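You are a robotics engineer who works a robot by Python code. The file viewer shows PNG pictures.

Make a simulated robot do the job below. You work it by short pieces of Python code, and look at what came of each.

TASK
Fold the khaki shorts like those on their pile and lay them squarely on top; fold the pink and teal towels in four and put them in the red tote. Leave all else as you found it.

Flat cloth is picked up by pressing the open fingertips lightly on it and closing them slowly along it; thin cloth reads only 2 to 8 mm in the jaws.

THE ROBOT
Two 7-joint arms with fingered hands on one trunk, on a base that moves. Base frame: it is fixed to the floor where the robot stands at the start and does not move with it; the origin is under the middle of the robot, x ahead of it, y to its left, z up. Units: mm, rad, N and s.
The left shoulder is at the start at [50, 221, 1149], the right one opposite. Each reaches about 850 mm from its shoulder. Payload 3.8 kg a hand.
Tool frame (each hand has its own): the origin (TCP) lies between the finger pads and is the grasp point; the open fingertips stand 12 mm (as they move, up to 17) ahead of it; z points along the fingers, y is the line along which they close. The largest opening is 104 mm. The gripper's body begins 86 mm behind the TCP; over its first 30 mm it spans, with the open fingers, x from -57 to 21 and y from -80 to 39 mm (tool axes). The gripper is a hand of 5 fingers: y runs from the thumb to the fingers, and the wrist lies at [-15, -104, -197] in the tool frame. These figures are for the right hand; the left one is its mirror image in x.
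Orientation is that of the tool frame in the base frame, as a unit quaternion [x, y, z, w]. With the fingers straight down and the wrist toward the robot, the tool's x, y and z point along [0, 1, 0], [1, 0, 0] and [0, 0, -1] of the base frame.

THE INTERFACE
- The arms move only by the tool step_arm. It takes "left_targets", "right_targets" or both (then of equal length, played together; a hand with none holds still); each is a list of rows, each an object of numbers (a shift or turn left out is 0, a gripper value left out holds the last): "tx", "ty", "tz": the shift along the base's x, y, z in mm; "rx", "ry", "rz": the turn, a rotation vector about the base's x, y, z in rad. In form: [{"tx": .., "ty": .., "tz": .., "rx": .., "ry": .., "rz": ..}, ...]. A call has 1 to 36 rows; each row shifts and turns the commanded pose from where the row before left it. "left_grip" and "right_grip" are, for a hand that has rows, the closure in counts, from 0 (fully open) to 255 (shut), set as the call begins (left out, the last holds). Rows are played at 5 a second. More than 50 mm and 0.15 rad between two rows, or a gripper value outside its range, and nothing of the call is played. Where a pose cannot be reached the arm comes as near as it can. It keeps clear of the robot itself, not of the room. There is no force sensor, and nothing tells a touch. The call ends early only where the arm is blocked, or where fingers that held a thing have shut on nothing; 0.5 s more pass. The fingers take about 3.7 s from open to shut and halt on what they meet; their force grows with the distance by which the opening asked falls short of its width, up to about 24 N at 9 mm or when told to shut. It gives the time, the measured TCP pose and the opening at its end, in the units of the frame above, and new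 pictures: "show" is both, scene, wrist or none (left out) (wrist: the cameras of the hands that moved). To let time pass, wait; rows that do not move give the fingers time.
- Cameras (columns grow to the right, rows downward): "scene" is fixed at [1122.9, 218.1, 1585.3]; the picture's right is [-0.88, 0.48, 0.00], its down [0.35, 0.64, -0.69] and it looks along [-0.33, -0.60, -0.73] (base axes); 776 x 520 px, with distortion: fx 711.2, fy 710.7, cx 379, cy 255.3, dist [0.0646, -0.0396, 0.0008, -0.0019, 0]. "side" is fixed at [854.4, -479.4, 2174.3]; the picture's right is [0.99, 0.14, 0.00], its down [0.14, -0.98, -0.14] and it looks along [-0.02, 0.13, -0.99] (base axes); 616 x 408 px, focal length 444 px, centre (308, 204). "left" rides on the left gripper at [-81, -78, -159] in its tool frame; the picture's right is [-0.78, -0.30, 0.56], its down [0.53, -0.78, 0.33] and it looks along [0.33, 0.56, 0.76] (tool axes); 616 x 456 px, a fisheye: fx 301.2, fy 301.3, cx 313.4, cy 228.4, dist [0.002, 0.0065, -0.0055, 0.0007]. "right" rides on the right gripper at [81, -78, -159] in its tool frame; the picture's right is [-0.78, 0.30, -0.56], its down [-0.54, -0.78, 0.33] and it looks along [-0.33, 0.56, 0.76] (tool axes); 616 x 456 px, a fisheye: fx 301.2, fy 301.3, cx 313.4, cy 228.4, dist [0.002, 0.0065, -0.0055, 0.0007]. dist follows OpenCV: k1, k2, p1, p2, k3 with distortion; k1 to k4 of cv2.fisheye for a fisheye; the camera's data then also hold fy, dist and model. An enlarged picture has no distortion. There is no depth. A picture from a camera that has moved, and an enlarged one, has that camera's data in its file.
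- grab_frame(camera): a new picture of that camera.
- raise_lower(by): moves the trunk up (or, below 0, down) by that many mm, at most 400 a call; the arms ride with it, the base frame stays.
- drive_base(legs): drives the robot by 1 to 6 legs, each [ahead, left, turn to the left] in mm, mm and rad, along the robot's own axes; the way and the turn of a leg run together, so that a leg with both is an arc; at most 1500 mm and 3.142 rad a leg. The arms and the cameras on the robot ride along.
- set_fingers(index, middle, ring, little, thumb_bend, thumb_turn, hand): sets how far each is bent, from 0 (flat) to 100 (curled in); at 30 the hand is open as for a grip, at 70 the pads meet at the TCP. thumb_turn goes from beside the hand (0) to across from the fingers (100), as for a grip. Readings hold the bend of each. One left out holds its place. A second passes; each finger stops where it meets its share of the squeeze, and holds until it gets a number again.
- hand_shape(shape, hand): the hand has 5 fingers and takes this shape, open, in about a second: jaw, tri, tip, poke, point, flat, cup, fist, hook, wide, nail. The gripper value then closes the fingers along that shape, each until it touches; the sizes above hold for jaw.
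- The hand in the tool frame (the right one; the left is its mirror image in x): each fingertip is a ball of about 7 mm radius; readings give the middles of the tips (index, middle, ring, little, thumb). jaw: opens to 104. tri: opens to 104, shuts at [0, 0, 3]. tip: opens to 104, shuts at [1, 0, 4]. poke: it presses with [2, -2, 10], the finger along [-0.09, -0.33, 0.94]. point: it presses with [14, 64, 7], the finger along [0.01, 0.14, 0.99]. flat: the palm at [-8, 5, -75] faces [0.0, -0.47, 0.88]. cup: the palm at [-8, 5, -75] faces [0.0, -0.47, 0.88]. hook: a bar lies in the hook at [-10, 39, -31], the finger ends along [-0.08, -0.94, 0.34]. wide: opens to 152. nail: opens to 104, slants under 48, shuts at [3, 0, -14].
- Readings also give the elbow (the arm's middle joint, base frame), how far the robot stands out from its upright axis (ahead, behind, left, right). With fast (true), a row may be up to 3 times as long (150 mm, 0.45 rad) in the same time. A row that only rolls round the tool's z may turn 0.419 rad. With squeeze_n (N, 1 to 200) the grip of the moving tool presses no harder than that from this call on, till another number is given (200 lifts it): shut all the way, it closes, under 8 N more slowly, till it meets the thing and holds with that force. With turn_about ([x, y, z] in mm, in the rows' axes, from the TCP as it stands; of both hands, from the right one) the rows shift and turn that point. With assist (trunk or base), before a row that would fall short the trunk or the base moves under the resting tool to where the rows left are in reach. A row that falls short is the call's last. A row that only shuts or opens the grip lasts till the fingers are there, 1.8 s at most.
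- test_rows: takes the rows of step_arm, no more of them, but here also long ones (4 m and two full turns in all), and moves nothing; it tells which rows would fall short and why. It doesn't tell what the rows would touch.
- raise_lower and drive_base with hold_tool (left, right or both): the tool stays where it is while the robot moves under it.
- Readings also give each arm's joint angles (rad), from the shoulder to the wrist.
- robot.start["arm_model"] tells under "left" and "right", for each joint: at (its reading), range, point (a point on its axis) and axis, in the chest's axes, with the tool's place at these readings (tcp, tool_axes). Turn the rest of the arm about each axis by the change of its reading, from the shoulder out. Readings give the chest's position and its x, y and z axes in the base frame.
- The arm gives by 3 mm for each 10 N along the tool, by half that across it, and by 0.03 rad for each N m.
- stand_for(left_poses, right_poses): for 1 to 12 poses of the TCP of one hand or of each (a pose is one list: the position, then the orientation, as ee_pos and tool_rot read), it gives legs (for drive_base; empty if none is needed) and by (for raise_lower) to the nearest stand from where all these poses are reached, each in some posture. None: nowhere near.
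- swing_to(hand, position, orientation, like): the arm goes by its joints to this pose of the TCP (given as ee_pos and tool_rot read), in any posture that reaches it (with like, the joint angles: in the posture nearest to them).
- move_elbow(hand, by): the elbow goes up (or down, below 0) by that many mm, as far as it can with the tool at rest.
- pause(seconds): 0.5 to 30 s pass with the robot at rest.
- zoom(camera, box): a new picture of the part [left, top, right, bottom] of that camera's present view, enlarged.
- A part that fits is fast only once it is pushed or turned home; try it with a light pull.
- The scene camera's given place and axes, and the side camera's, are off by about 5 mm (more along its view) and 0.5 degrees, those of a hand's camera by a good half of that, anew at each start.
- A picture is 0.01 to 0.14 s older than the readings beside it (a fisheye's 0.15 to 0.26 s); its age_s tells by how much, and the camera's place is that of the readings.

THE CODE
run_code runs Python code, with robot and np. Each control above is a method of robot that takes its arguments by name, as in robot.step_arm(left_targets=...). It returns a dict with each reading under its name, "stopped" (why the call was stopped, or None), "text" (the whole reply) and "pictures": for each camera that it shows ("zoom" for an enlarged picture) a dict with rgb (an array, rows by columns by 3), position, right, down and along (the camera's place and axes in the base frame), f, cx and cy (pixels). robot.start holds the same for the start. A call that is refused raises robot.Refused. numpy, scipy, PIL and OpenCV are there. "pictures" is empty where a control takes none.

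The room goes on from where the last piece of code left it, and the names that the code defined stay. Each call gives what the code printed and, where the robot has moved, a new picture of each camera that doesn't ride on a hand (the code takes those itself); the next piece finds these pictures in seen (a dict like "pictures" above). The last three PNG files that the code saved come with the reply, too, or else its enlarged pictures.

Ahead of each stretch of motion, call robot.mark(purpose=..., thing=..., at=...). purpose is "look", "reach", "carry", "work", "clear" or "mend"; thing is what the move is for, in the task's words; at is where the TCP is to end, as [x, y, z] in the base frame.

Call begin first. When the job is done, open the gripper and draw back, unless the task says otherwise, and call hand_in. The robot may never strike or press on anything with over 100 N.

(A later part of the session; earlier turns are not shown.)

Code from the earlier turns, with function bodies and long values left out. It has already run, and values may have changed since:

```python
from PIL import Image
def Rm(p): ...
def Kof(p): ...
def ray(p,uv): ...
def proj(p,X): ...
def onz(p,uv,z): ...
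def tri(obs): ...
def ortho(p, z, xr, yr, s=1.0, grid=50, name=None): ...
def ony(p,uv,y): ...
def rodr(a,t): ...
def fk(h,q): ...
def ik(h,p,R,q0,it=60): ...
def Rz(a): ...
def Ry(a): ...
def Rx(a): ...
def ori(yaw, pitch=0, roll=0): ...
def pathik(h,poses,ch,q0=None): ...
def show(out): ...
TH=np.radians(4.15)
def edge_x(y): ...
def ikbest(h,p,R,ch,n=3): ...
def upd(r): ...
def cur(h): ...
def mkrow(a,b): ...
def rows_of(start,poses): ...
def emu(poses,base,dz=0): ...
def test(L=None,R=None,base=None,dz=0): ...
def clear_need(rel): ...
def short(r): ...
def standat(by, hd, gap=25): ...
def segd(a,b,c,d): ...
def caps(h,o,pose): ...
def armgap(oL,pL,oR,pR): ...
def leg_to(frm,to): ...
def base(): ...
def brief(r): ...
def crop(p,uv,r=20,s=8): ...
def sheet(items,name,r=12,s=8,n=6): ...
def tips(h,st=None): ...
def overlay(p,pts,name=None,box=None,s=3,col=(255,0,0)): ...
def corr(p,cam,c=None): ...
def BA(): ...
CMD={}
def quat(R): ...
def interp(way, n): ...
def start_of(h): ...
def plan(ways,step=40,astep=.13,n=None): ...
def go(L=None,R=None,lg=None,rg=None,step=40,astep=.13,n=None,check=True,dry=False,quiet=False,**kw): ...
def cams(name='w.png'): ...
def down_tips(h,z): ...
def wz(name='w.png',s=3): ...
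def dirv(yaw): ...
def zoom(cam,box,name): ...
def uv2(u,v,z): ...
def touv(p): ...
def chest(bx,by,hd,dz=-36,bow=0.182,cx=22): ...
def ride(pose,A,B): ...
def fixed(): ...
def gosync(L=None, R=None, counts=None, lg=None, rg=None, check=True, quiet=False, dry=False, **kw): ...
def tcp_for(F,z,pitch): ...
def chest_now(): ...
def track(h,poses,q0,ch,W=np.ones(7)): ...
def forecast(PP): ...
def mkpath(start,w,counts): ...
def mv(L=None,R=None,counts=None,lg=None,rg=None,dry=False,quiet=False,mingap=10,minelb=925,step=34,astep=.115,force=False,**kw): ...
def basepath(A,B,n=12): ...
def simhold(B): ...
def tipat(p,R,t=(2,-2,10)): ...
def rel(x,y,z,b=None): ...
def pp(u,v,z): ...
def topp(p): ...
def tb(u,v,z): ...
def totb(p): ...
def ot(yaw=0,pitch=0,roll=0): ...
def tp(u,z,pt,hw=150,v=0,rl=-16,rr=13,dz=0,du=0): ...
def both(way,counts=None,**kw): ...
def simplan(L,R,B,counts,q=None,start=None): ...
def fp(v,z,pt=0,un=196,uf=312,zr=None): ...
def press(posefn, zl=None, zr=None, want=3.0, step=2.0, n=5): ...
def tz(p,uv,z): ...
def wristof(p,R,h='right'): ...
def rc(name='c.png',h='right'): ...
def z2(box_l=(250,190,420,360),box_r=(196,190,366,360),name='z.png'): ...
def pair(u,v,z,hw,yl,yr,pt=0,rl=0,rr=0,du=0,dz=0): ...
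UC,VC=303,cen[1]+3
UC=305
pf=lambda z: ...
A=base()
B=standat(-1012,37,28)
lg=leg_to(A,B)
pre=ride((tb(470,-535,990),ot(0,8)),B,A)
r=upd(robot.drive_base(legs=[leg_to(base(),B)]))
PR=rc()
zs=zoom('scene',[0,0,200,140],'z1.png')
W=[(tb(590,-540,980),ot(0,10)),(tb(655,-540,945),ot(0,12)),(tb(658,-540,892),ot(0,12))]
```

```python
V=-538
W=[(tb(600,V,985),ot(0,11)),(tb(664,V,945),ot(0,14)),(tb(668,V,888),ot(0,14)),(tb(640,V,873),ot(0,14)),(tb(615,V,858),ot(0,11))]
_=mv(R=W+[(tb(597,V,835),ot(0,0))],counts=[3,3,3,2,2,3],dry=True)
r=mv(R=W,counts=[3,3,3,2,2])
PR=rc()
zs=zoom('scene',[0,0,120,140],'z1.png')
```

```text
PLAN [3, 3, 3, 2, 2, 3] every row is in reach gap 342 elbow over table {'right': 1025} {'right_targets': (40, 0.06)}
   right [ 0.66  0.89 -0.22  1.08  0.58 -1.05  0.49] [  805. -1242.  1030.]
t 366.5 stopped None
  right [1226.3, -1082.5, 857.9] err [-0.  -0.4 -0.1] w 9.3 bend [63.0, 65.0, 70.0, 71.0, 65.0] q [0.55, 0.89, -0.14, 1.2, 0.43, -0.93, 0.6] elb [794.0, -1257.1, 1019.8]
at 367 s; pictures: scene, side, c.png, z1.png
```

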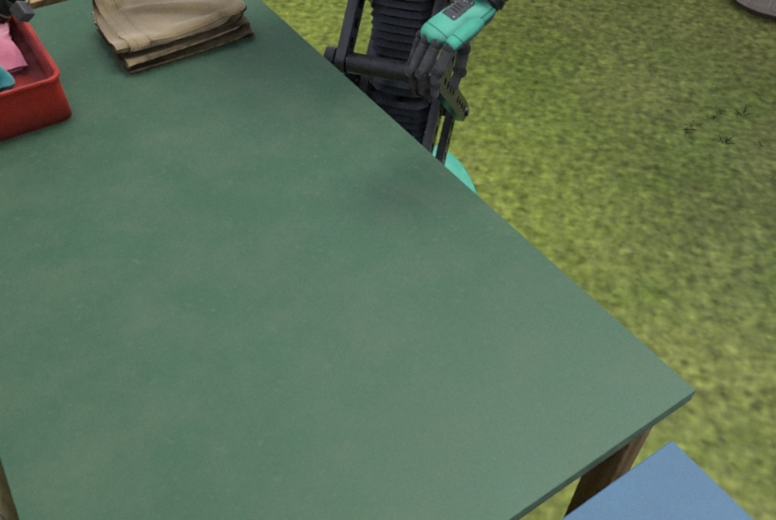

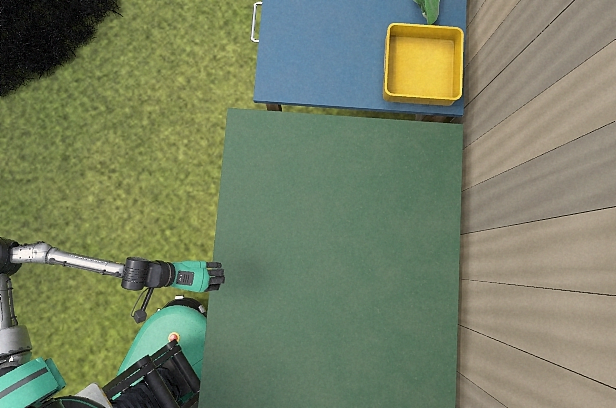

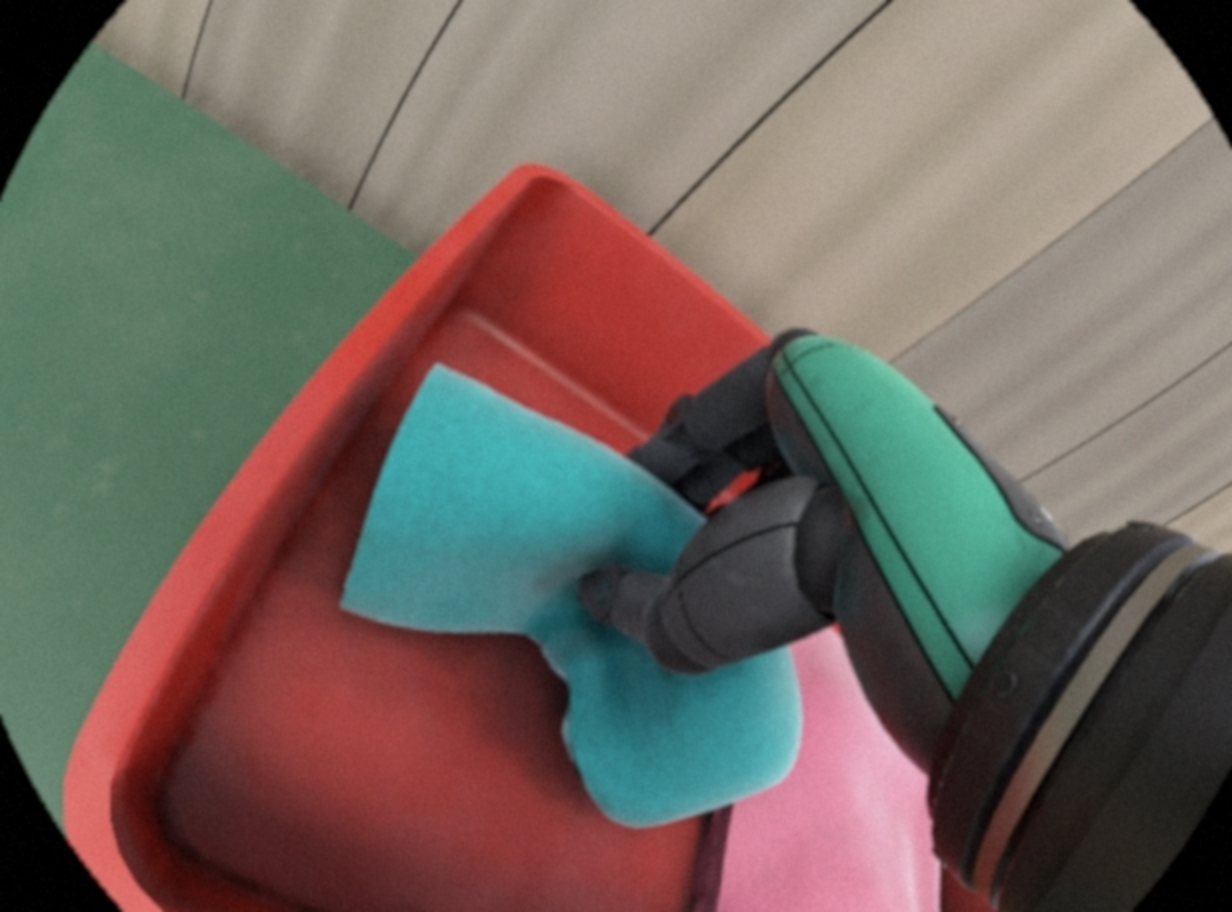

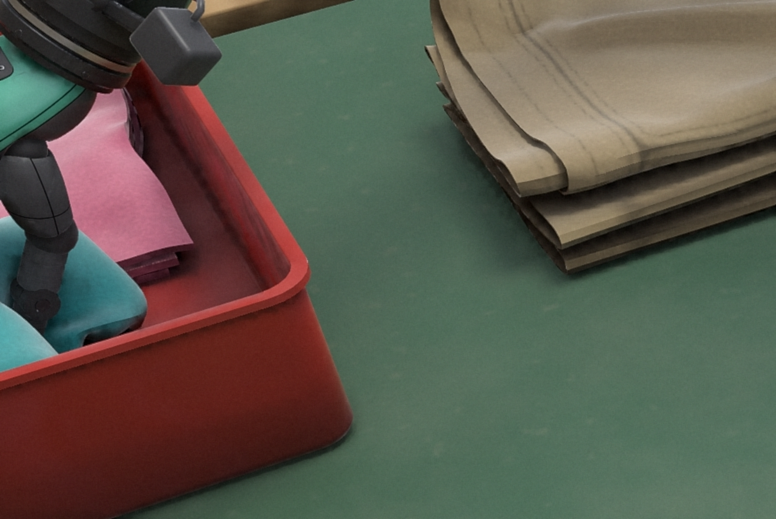

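```python
pf=lambda z:{'right':(tb(608,V,z['right']),ot(0))}
r=mv(R=[(tb(609,V,847),ot(0,3)),pf({'right':833})['right']],counts=[2,2])
Z=press(pf,zr=833,want=3.0,step=2.5,n=4);print(Z)
PR=rc()
zs=zoom('scene',[0,0,120,140],'z1.png')
```

```text
t 368.0 stopped None
  right [1219.6, -1083.6, 836.8] err [ 0.3 -1.   3.8] w 7.0 bend [64.0, 66.0, 70.0, 71.0, 65.0] q [0.72, 0.84, -0.2, 1.0, 0.55, -1.04, 0.43] elb [810.0, -1228.0, 1030.1]
{'right': np.float64(833.8)}
at 368 s; pictures: scene, side, c.png, z1.png
```

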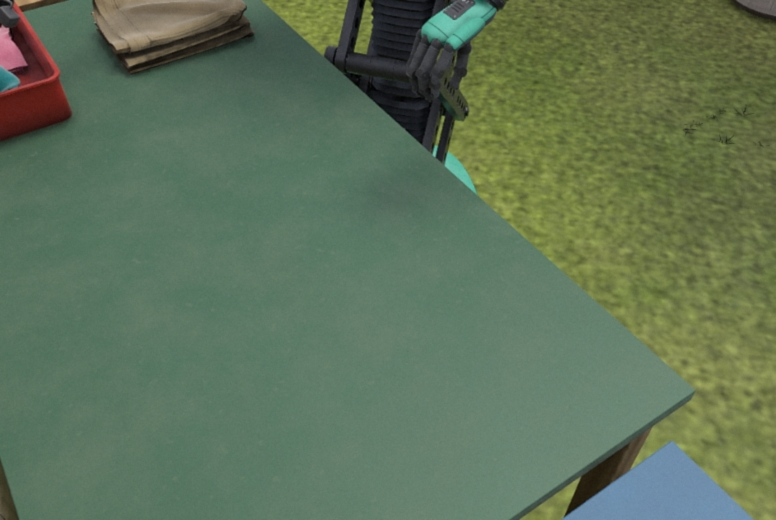

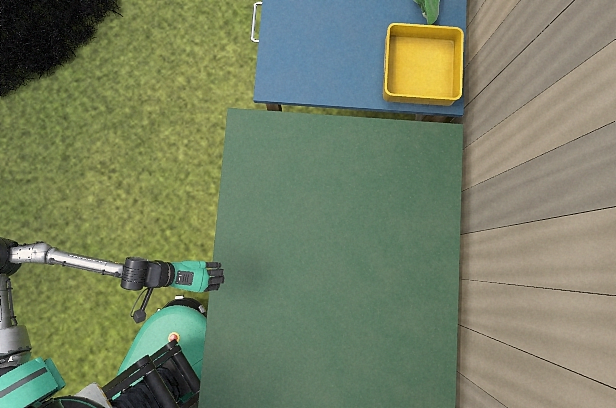

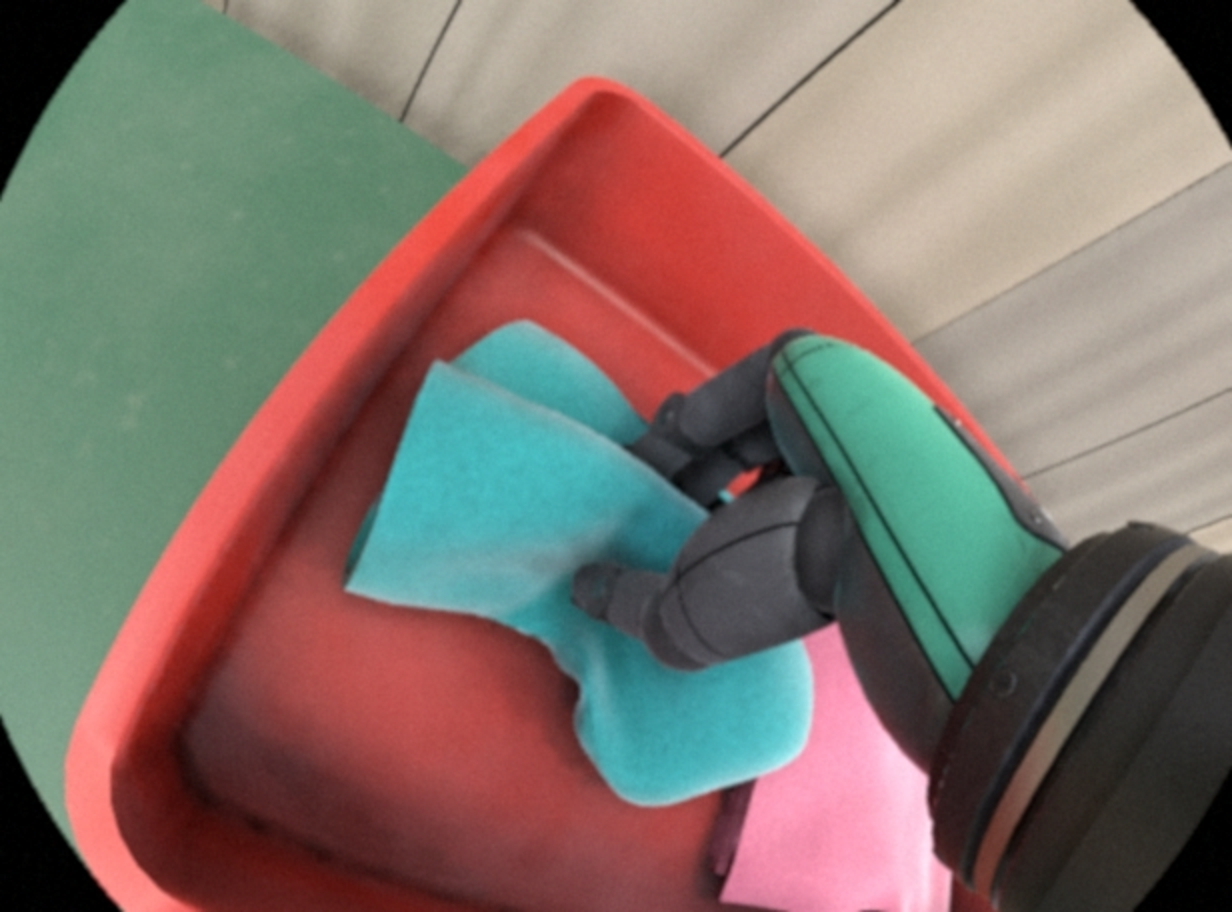

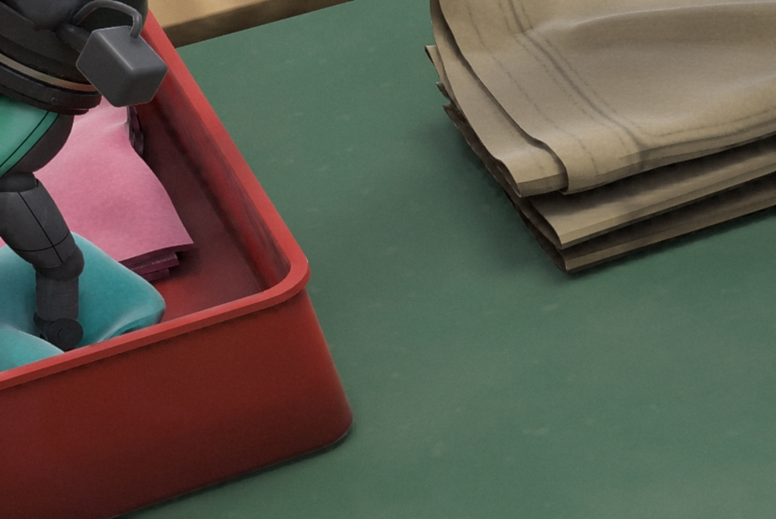

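```python
robot.mark(purpose='work',thing='teal towel',at=[float(x) for x in tb(602,V,831)])
r=mv(R=[(tb(608,V,834),ot(0)),(tb(605,V,832.5),ot(0))],counts=[1,8],rg=100)
PR=rc()
```

```text
t 370.3 stopped None
  right [1216.9, -1083.2, 832.6] err [ 0.6 -0.4  0.1] w 38.4 bend [56.0, 55.0, 59.0, 59.0, 55.0] q [0.7, 0.84, -0.2, 1.01, 0.55, -1.04, 0.44] elb [808.8, -1230.1, 1028.1]
at 370 s; pictures: scene, side, c.png
```

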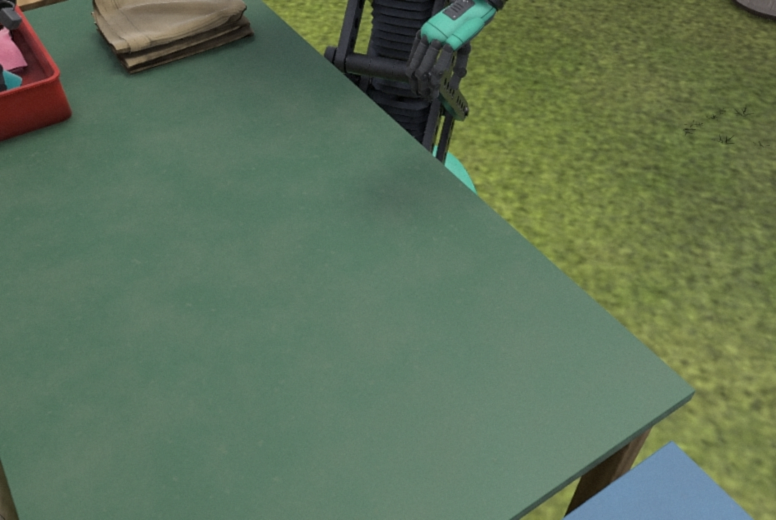

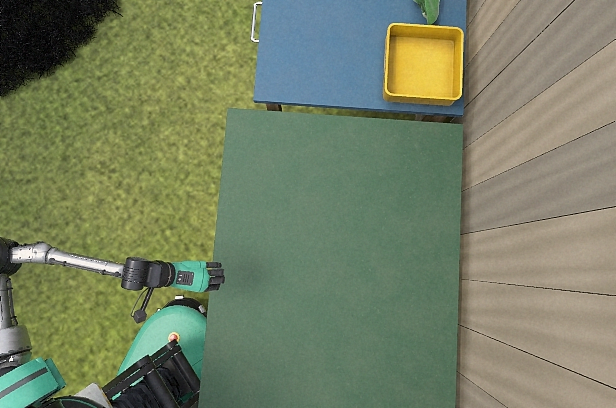

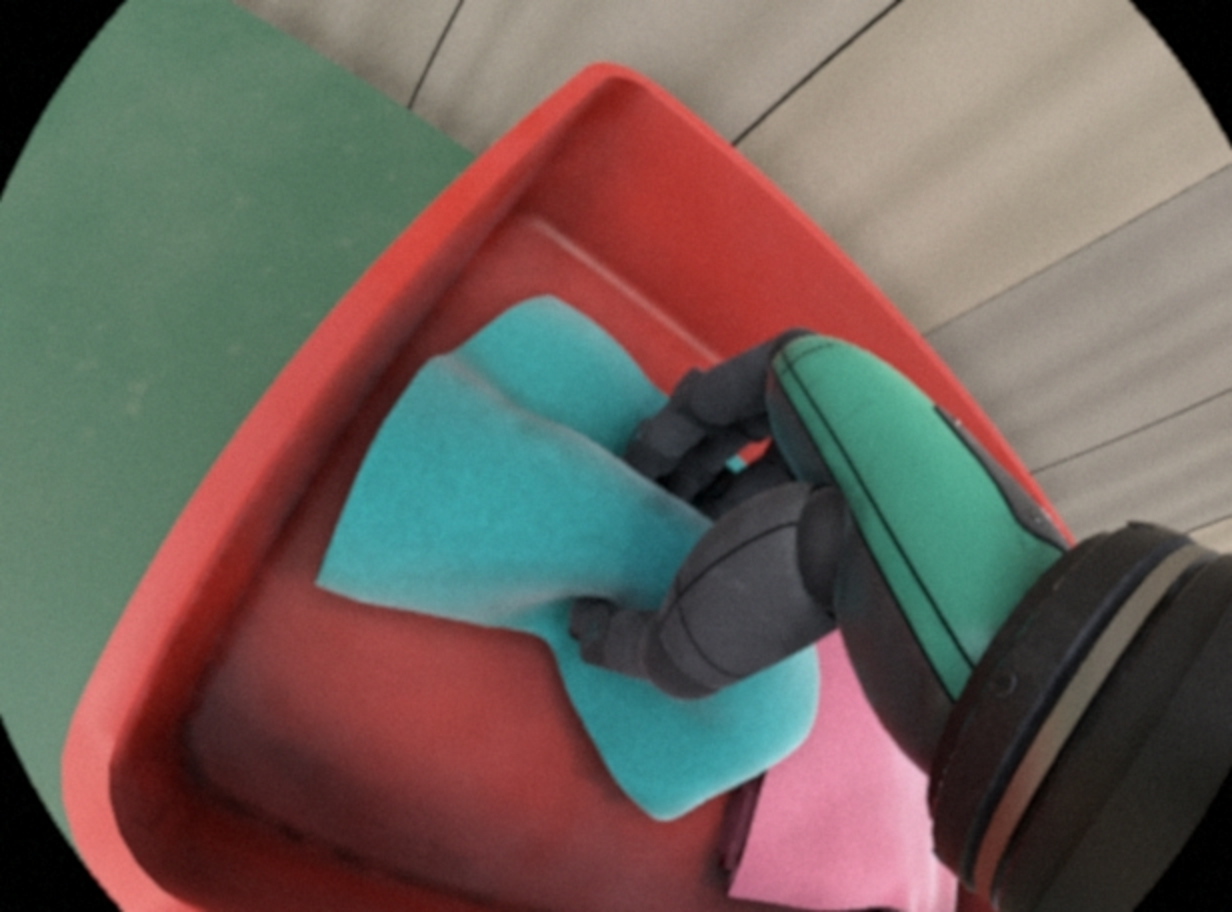

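```python
r=mv(R=[(tb(605,V,828),ot(0)),(tb(599,V,827),ot(0)),(tb(597,V,825.5),ot(0))],counts=[1,6,4],rg=5)
PR=rc()
zs=zoom('scene',[0,0,120,140],'z1.png')
```

```text
t 372.8 stopped None
  right [1209.9, -1083.6, 827.8] err [ 1.5 -0.2  2.3] w 95.2 bend [33.0, 32.0, 37.0, 38.0, 33.0] q [0.65, 0.86, -0.18, 1.07, 0.54, -1.03, 0.47] elb [803.0, -1238.0, 1023.0]
at 373 s; pictures: scene, side, c.png, z1.png
```

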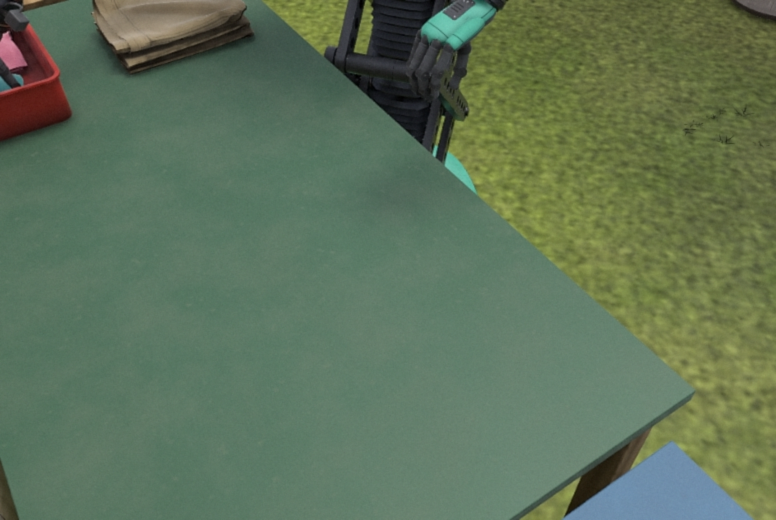

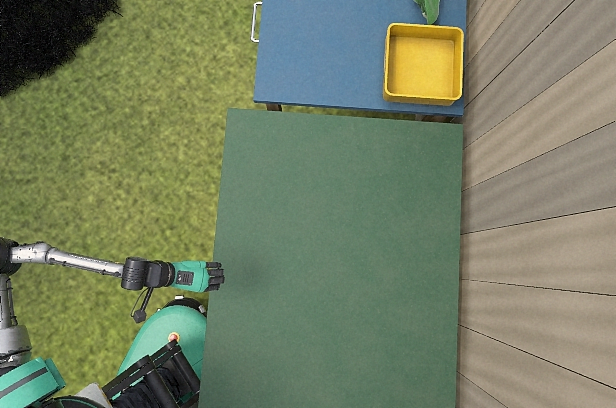

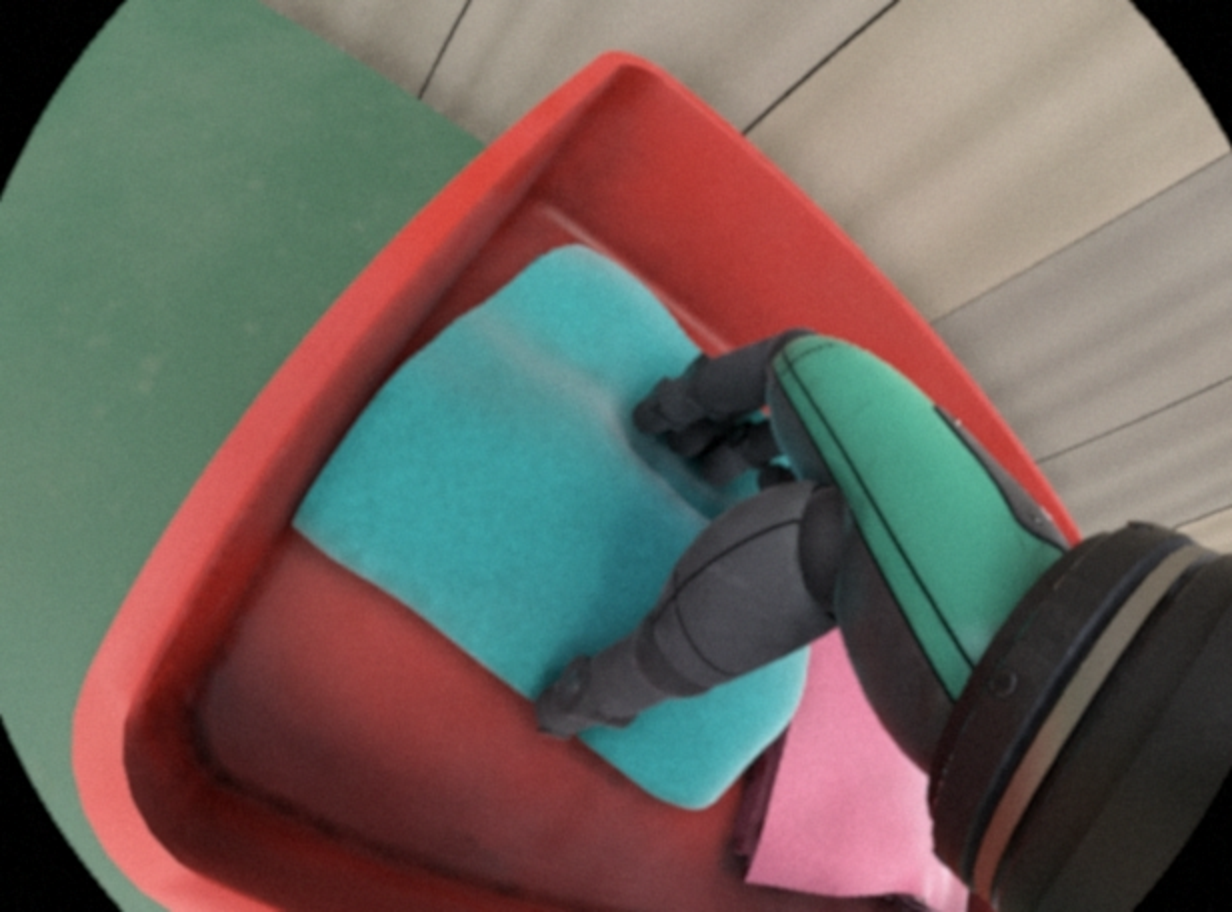

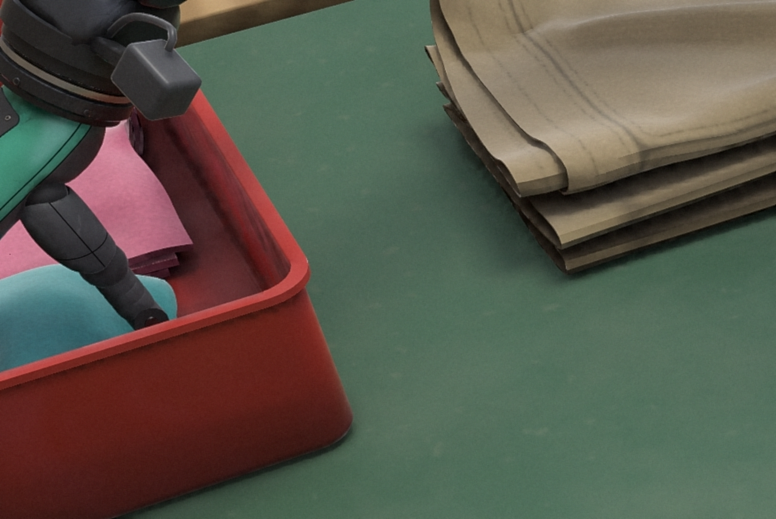

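```python
robot.mark(purpose='clear',thing='teal towel',at=[float(x) for x in tb(590,-560,940)])
r=mv(R=[(tb(597,V,865),ot(0)),(tb(590,-570,945),ot(0,2))],counts=[2,3])
PR=rc()
zs=zoom('scene',[0,0,120,140],'z1.png')
ortho(PR,828,(1050,1400),(-1420,-950),2,name='o.png')
```

```text
t 374.4 stopped None
  right [1203.8, -1116.7, 945.4] err [ 0.1 -0.9  0.4] w 98.0 bend [31.0, 31.0, 31.0, 31.0, 33.0] q [0.62, 1.04, -0.08, 1.29, 0.67, -1.25, 0.46] elb [807.0, -1280.0, 1060.0]
at 374 s; pictures: scene, side, c.png, z1.png, o.png
```

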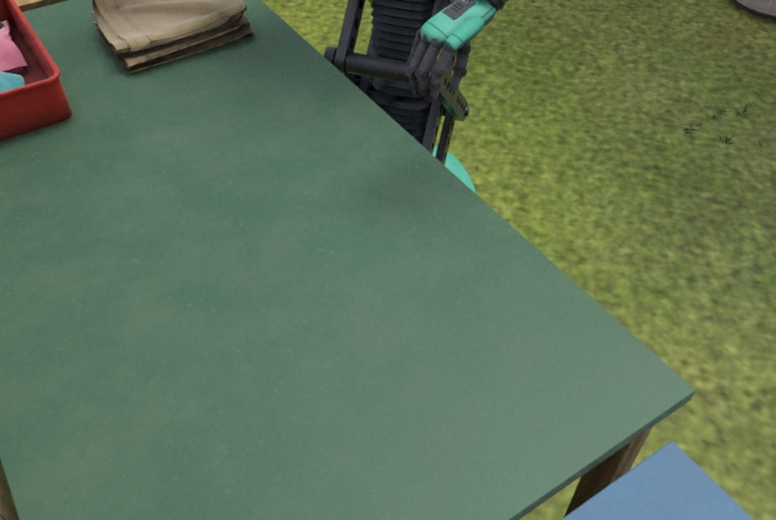

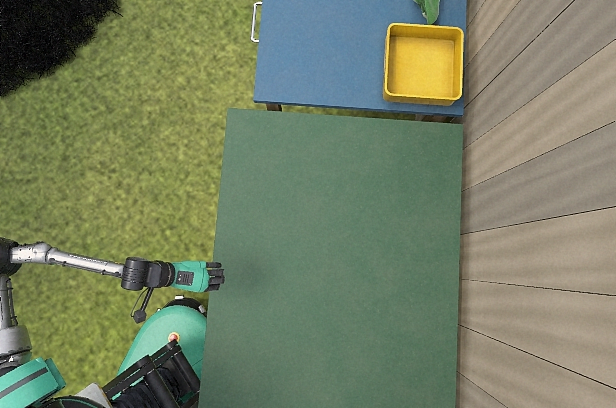

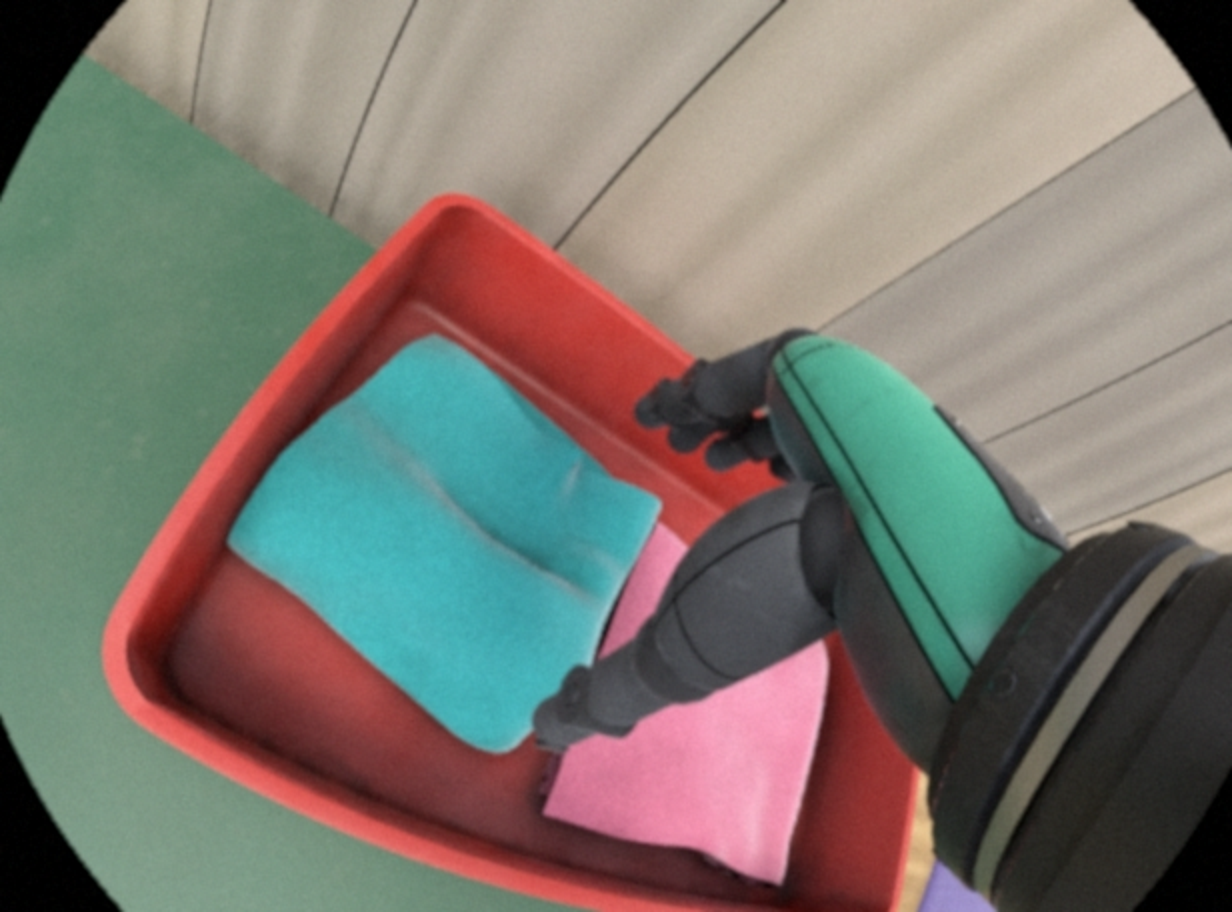

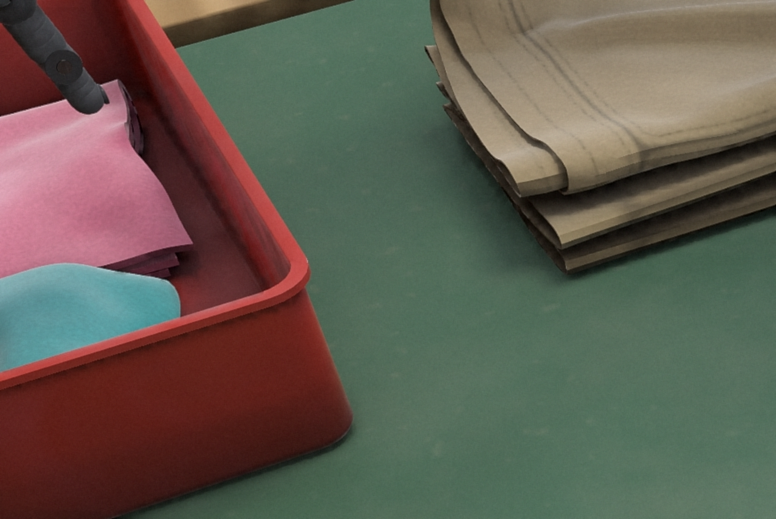

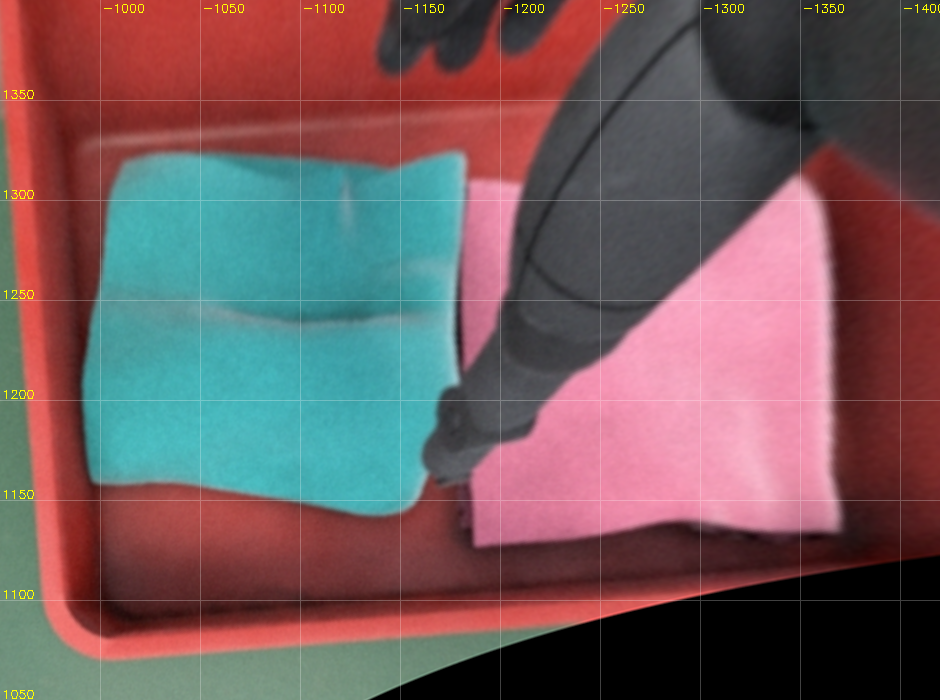

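```python
PRa=PR
zra=zoom('right',[105,155,345,395],'z1.png')
zs=zoom('scene',[0,50,45,100],'z2.png')
for uv in[(125,150),(330,195),(365,230)]: print([(z,tz(zs,uv,z).tolist()) for z in(825,840,855,870)])
zl=zoom('left',[300,0,460,100],'z3.png')
```

```text
[(825, [557.0, -667.0]), (840, [558.0, -639.0]), (855, [559.0, -611.0]), (870, [560.0, -583.0])]
[(825, [529.0, -630.0]), (840, [530.0, -603.0]), (855, [532.0, -576.0]), (870, [533.0, -548.0])]
[(825, [527.0, -615.0]), (840, [528.0, -588.0]), (855, [530.0, -561.0]), (870, [531.0, -534.0])]
at 374 s; pictures: z1.png, z2.png, z3.png
```

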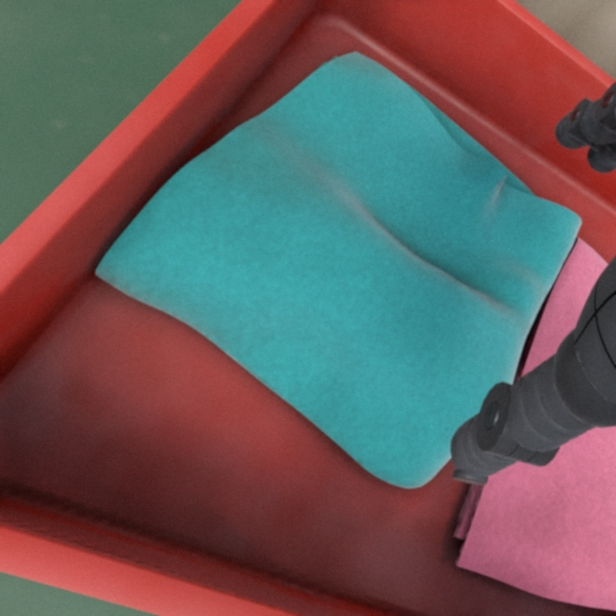

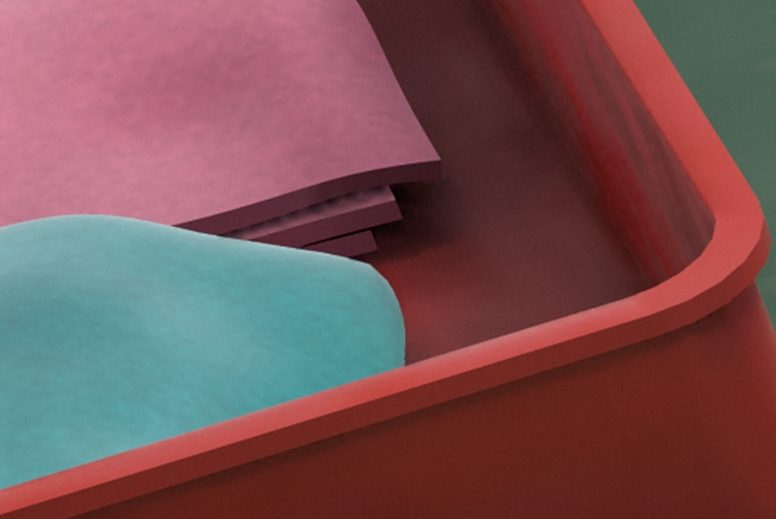

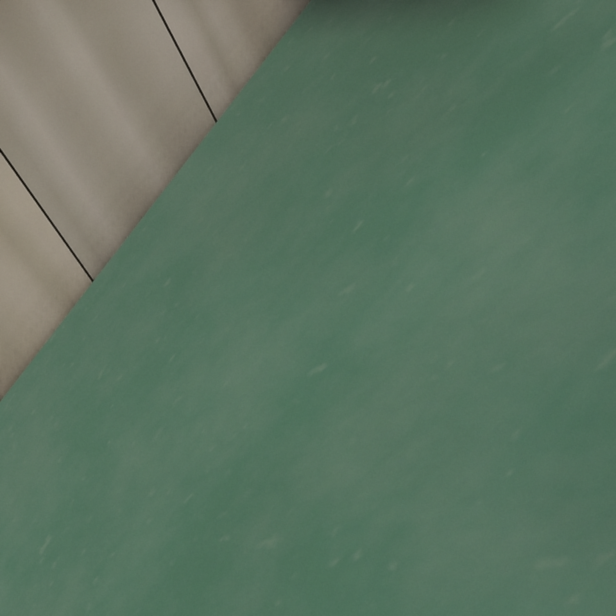

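```python
import os
def zq(cam,box):
    return corr(robot.zoom(camera=cam,box=list(box))['pictures']['zoom'],cam)
VA=[zq('right',b) for b in[(105,195,235,325),(165,155,295,285),(215,215,345,345),(165,260,295,390),(260,320,430,456)]]
for pt in(-10,-16,-22):
    print(pt)
    _=mv(R=[(tb(575,-545,895),ot(0,pt)),(tb(562,-545,829),ot(0,pt)),(tb(535,-545,829),ot(0,pt))],counts=[4,3,3],dry=True)
print([tz(zra,uv,835) for uv in[(96,270),(190,325),(300,415),(400,487),(455,450)]])
print([tz(zra,uv,852) for uv in[(250,122),(340,195),(420,257),(515,312)]])
print([tz(zra,uv,825) for uv in[(355,52),(430,105),(530,190),(582,218)]])
print('near wall floor',[tz(PRa,(u/2,v/2),811) for u,v in[(170,680),(300,775),(480,850)]],'rim inner',[tz(PRa,(u/2,v/2),890) for u,v in[(150,710),(300,795),(480,858)]])
Image.fromarray(np.vstack([np.hstack([VA[0]['rgb'],VA[1]['rgb']]),np.hstack([VA[3]['rgb'],VA[2]['rgb']])])).save('z1.png')
```

```text
-10
PLAN [4, 3, 3] every row is in reach gap 342 elbow over table {'right': 1026} {'right_targets': (28, 0.05)}
   right [ 0.5   0.95 -0.13  1.27  0.7  -1.26  0.53] [  791. -1273.  1026.]
-16
PLAN [4, 3, 3] every row is in reach gap 342 elbow over table {'right': 1032} {'right_targets': (28, 0.08)}
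   right [ 0.63  0.91 -0.19  1.13  0.72 -1.34  0.44] [  804. -1252.  1032.]
-22
PLAN [4, 3, 3] every row is in reach gap 342 elbow over table {'right': 1042} {'right_targets': (28, 0.1)}
   right [ 0.78  0.87 -0.24  0.97  0.73 -1.42  0.36] [  817. -1227.  1042.]
[array([ 554., -449.]), array([ 550., -487.]), array([ 537., -542.]), array([ 527., -595.]), array([ 549., -613.])]
[array([ 630., -460.]), array([ 622., -508.]), array([ 615., -554.]), array([ 615., -611.])]
[array([ 714., -476.]), array([ 713., -526.]), array([ 702., -605.]), array([ 707., -647.])]
near wall floor [array([ 488., -453.]), array([ 479., -524.]), array([ 479., -619.])] rim inner [array([ 480., -462.]), array([ 480., -518.]), array([ 483., -585.])]
at 374 s; pictures: scene, side, z1.png
```

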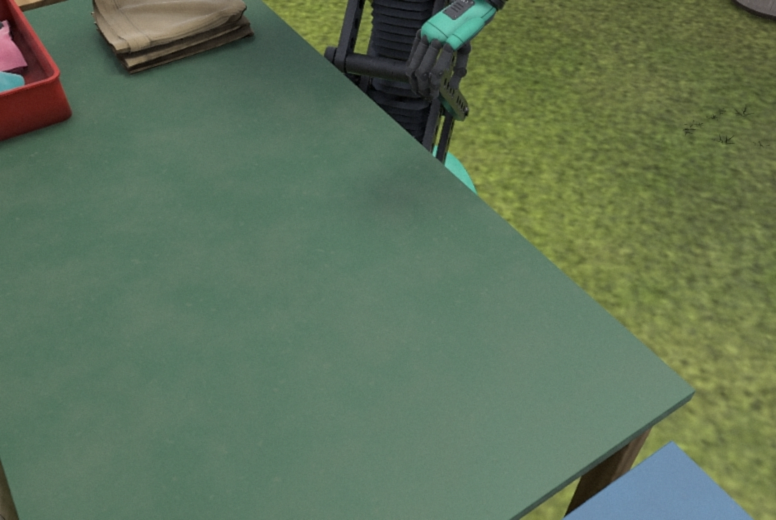

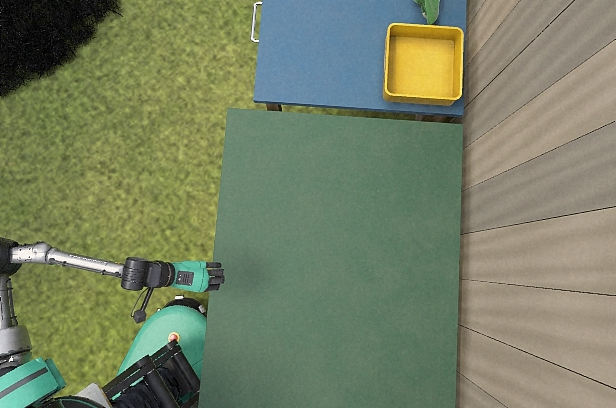

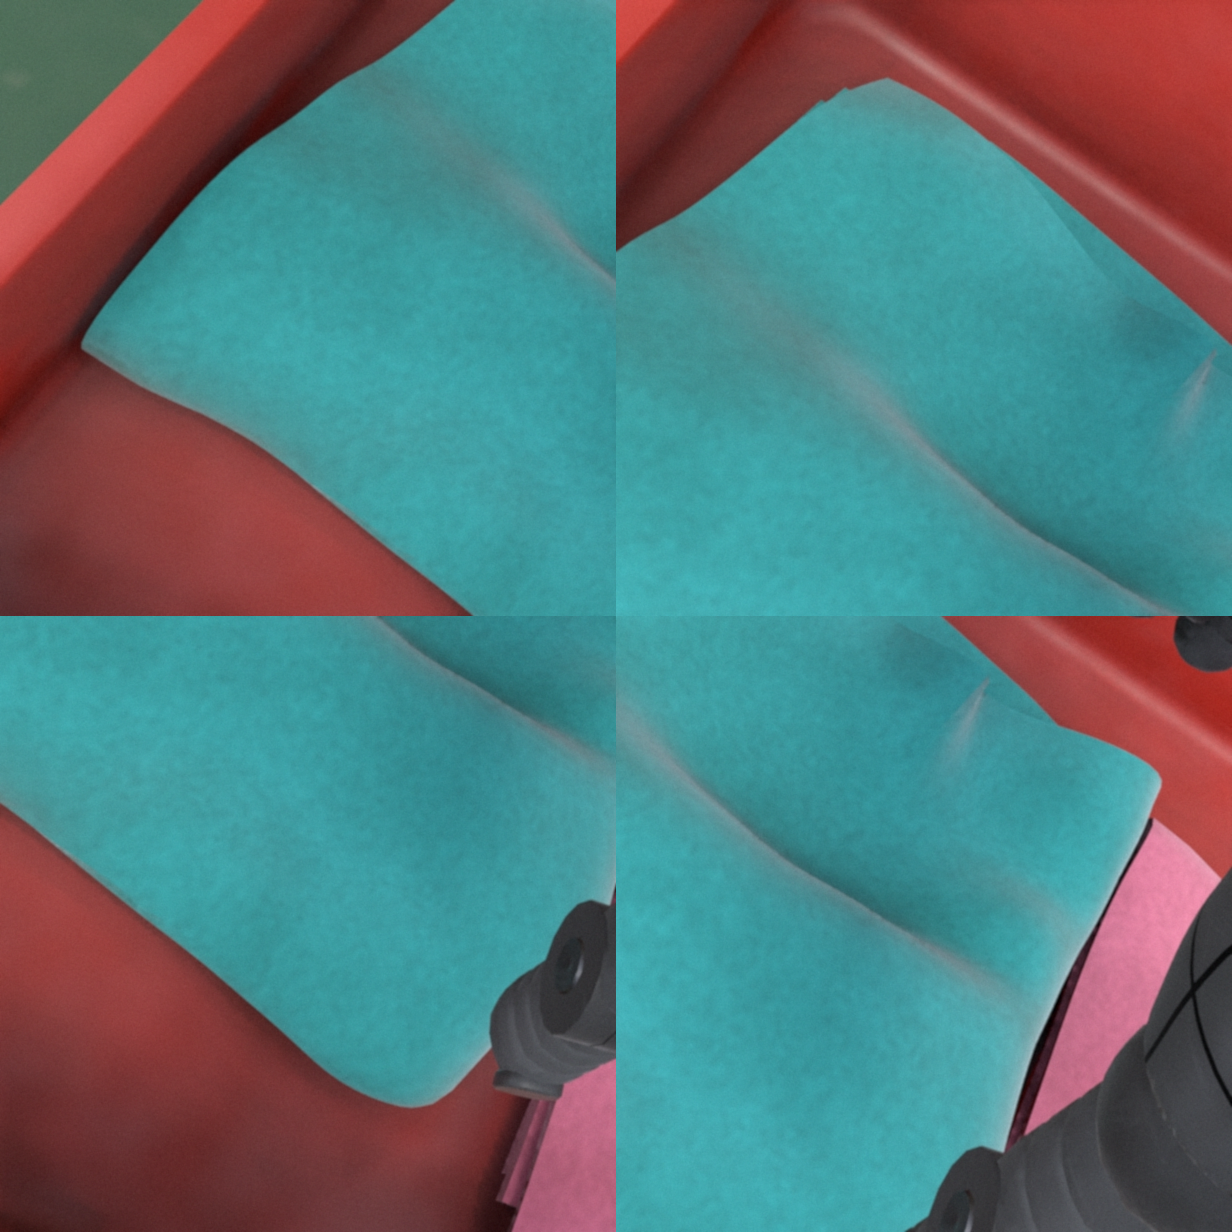

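```python
robot.mark(purpose='work',thing='teal towel',at=[float(x) for x in tb(563,-542,840)])
pf=lambda z:{'right':(tb(563,-542,z['right']),ot(0,-20))}
r=mv(R=[(tb(570,-548,912),ot(0,-15)),pf({'right':888})['right']],counts=[5,3],rg=135)
VB=[zq('right',b) for b in[(130,170,290,330),(210,130,370,290),(200,280,360,440)]]
PRb=rc('b.png')
r=mv(R=[pf({'right':848})['right']],counts=[4])
Z=press(pf,zr=848,want=1.5,step=3.0,n=5);print(Z)
PR=rc()
zs=zoom('scene',[0,30,70,110],'z2.png')
```

```text
t 376.4 stopped None
  right [1175.3, -1090.6, 887.6] err [ 0.6 -0.8 -0.4] w 48.5 bend [51.0, 51.0, 51.0, 51.0, 50.0] q [0.97, 0.86, -0.27, 0.87, 0.67, -1.48, 0.29] elb [833.9, -1208.0, 1069.1]
t 377.6 stopped None
  right [1175.2, -1090.9, 849.9] err [ 0.5 -1.1  1.9] w 48.1 bend [52.0, 52.0, 51.0, 51.0, 50.0] q [0.93, 0.83, -0.26, 0.82, 0.66, -1.38, 0.28] elb [829.9, -1203.9, 1058.2]
{'right': np.float64(848.4)}
at 378 s; pictures: scene, side, b.png, c.png, z2.png
```

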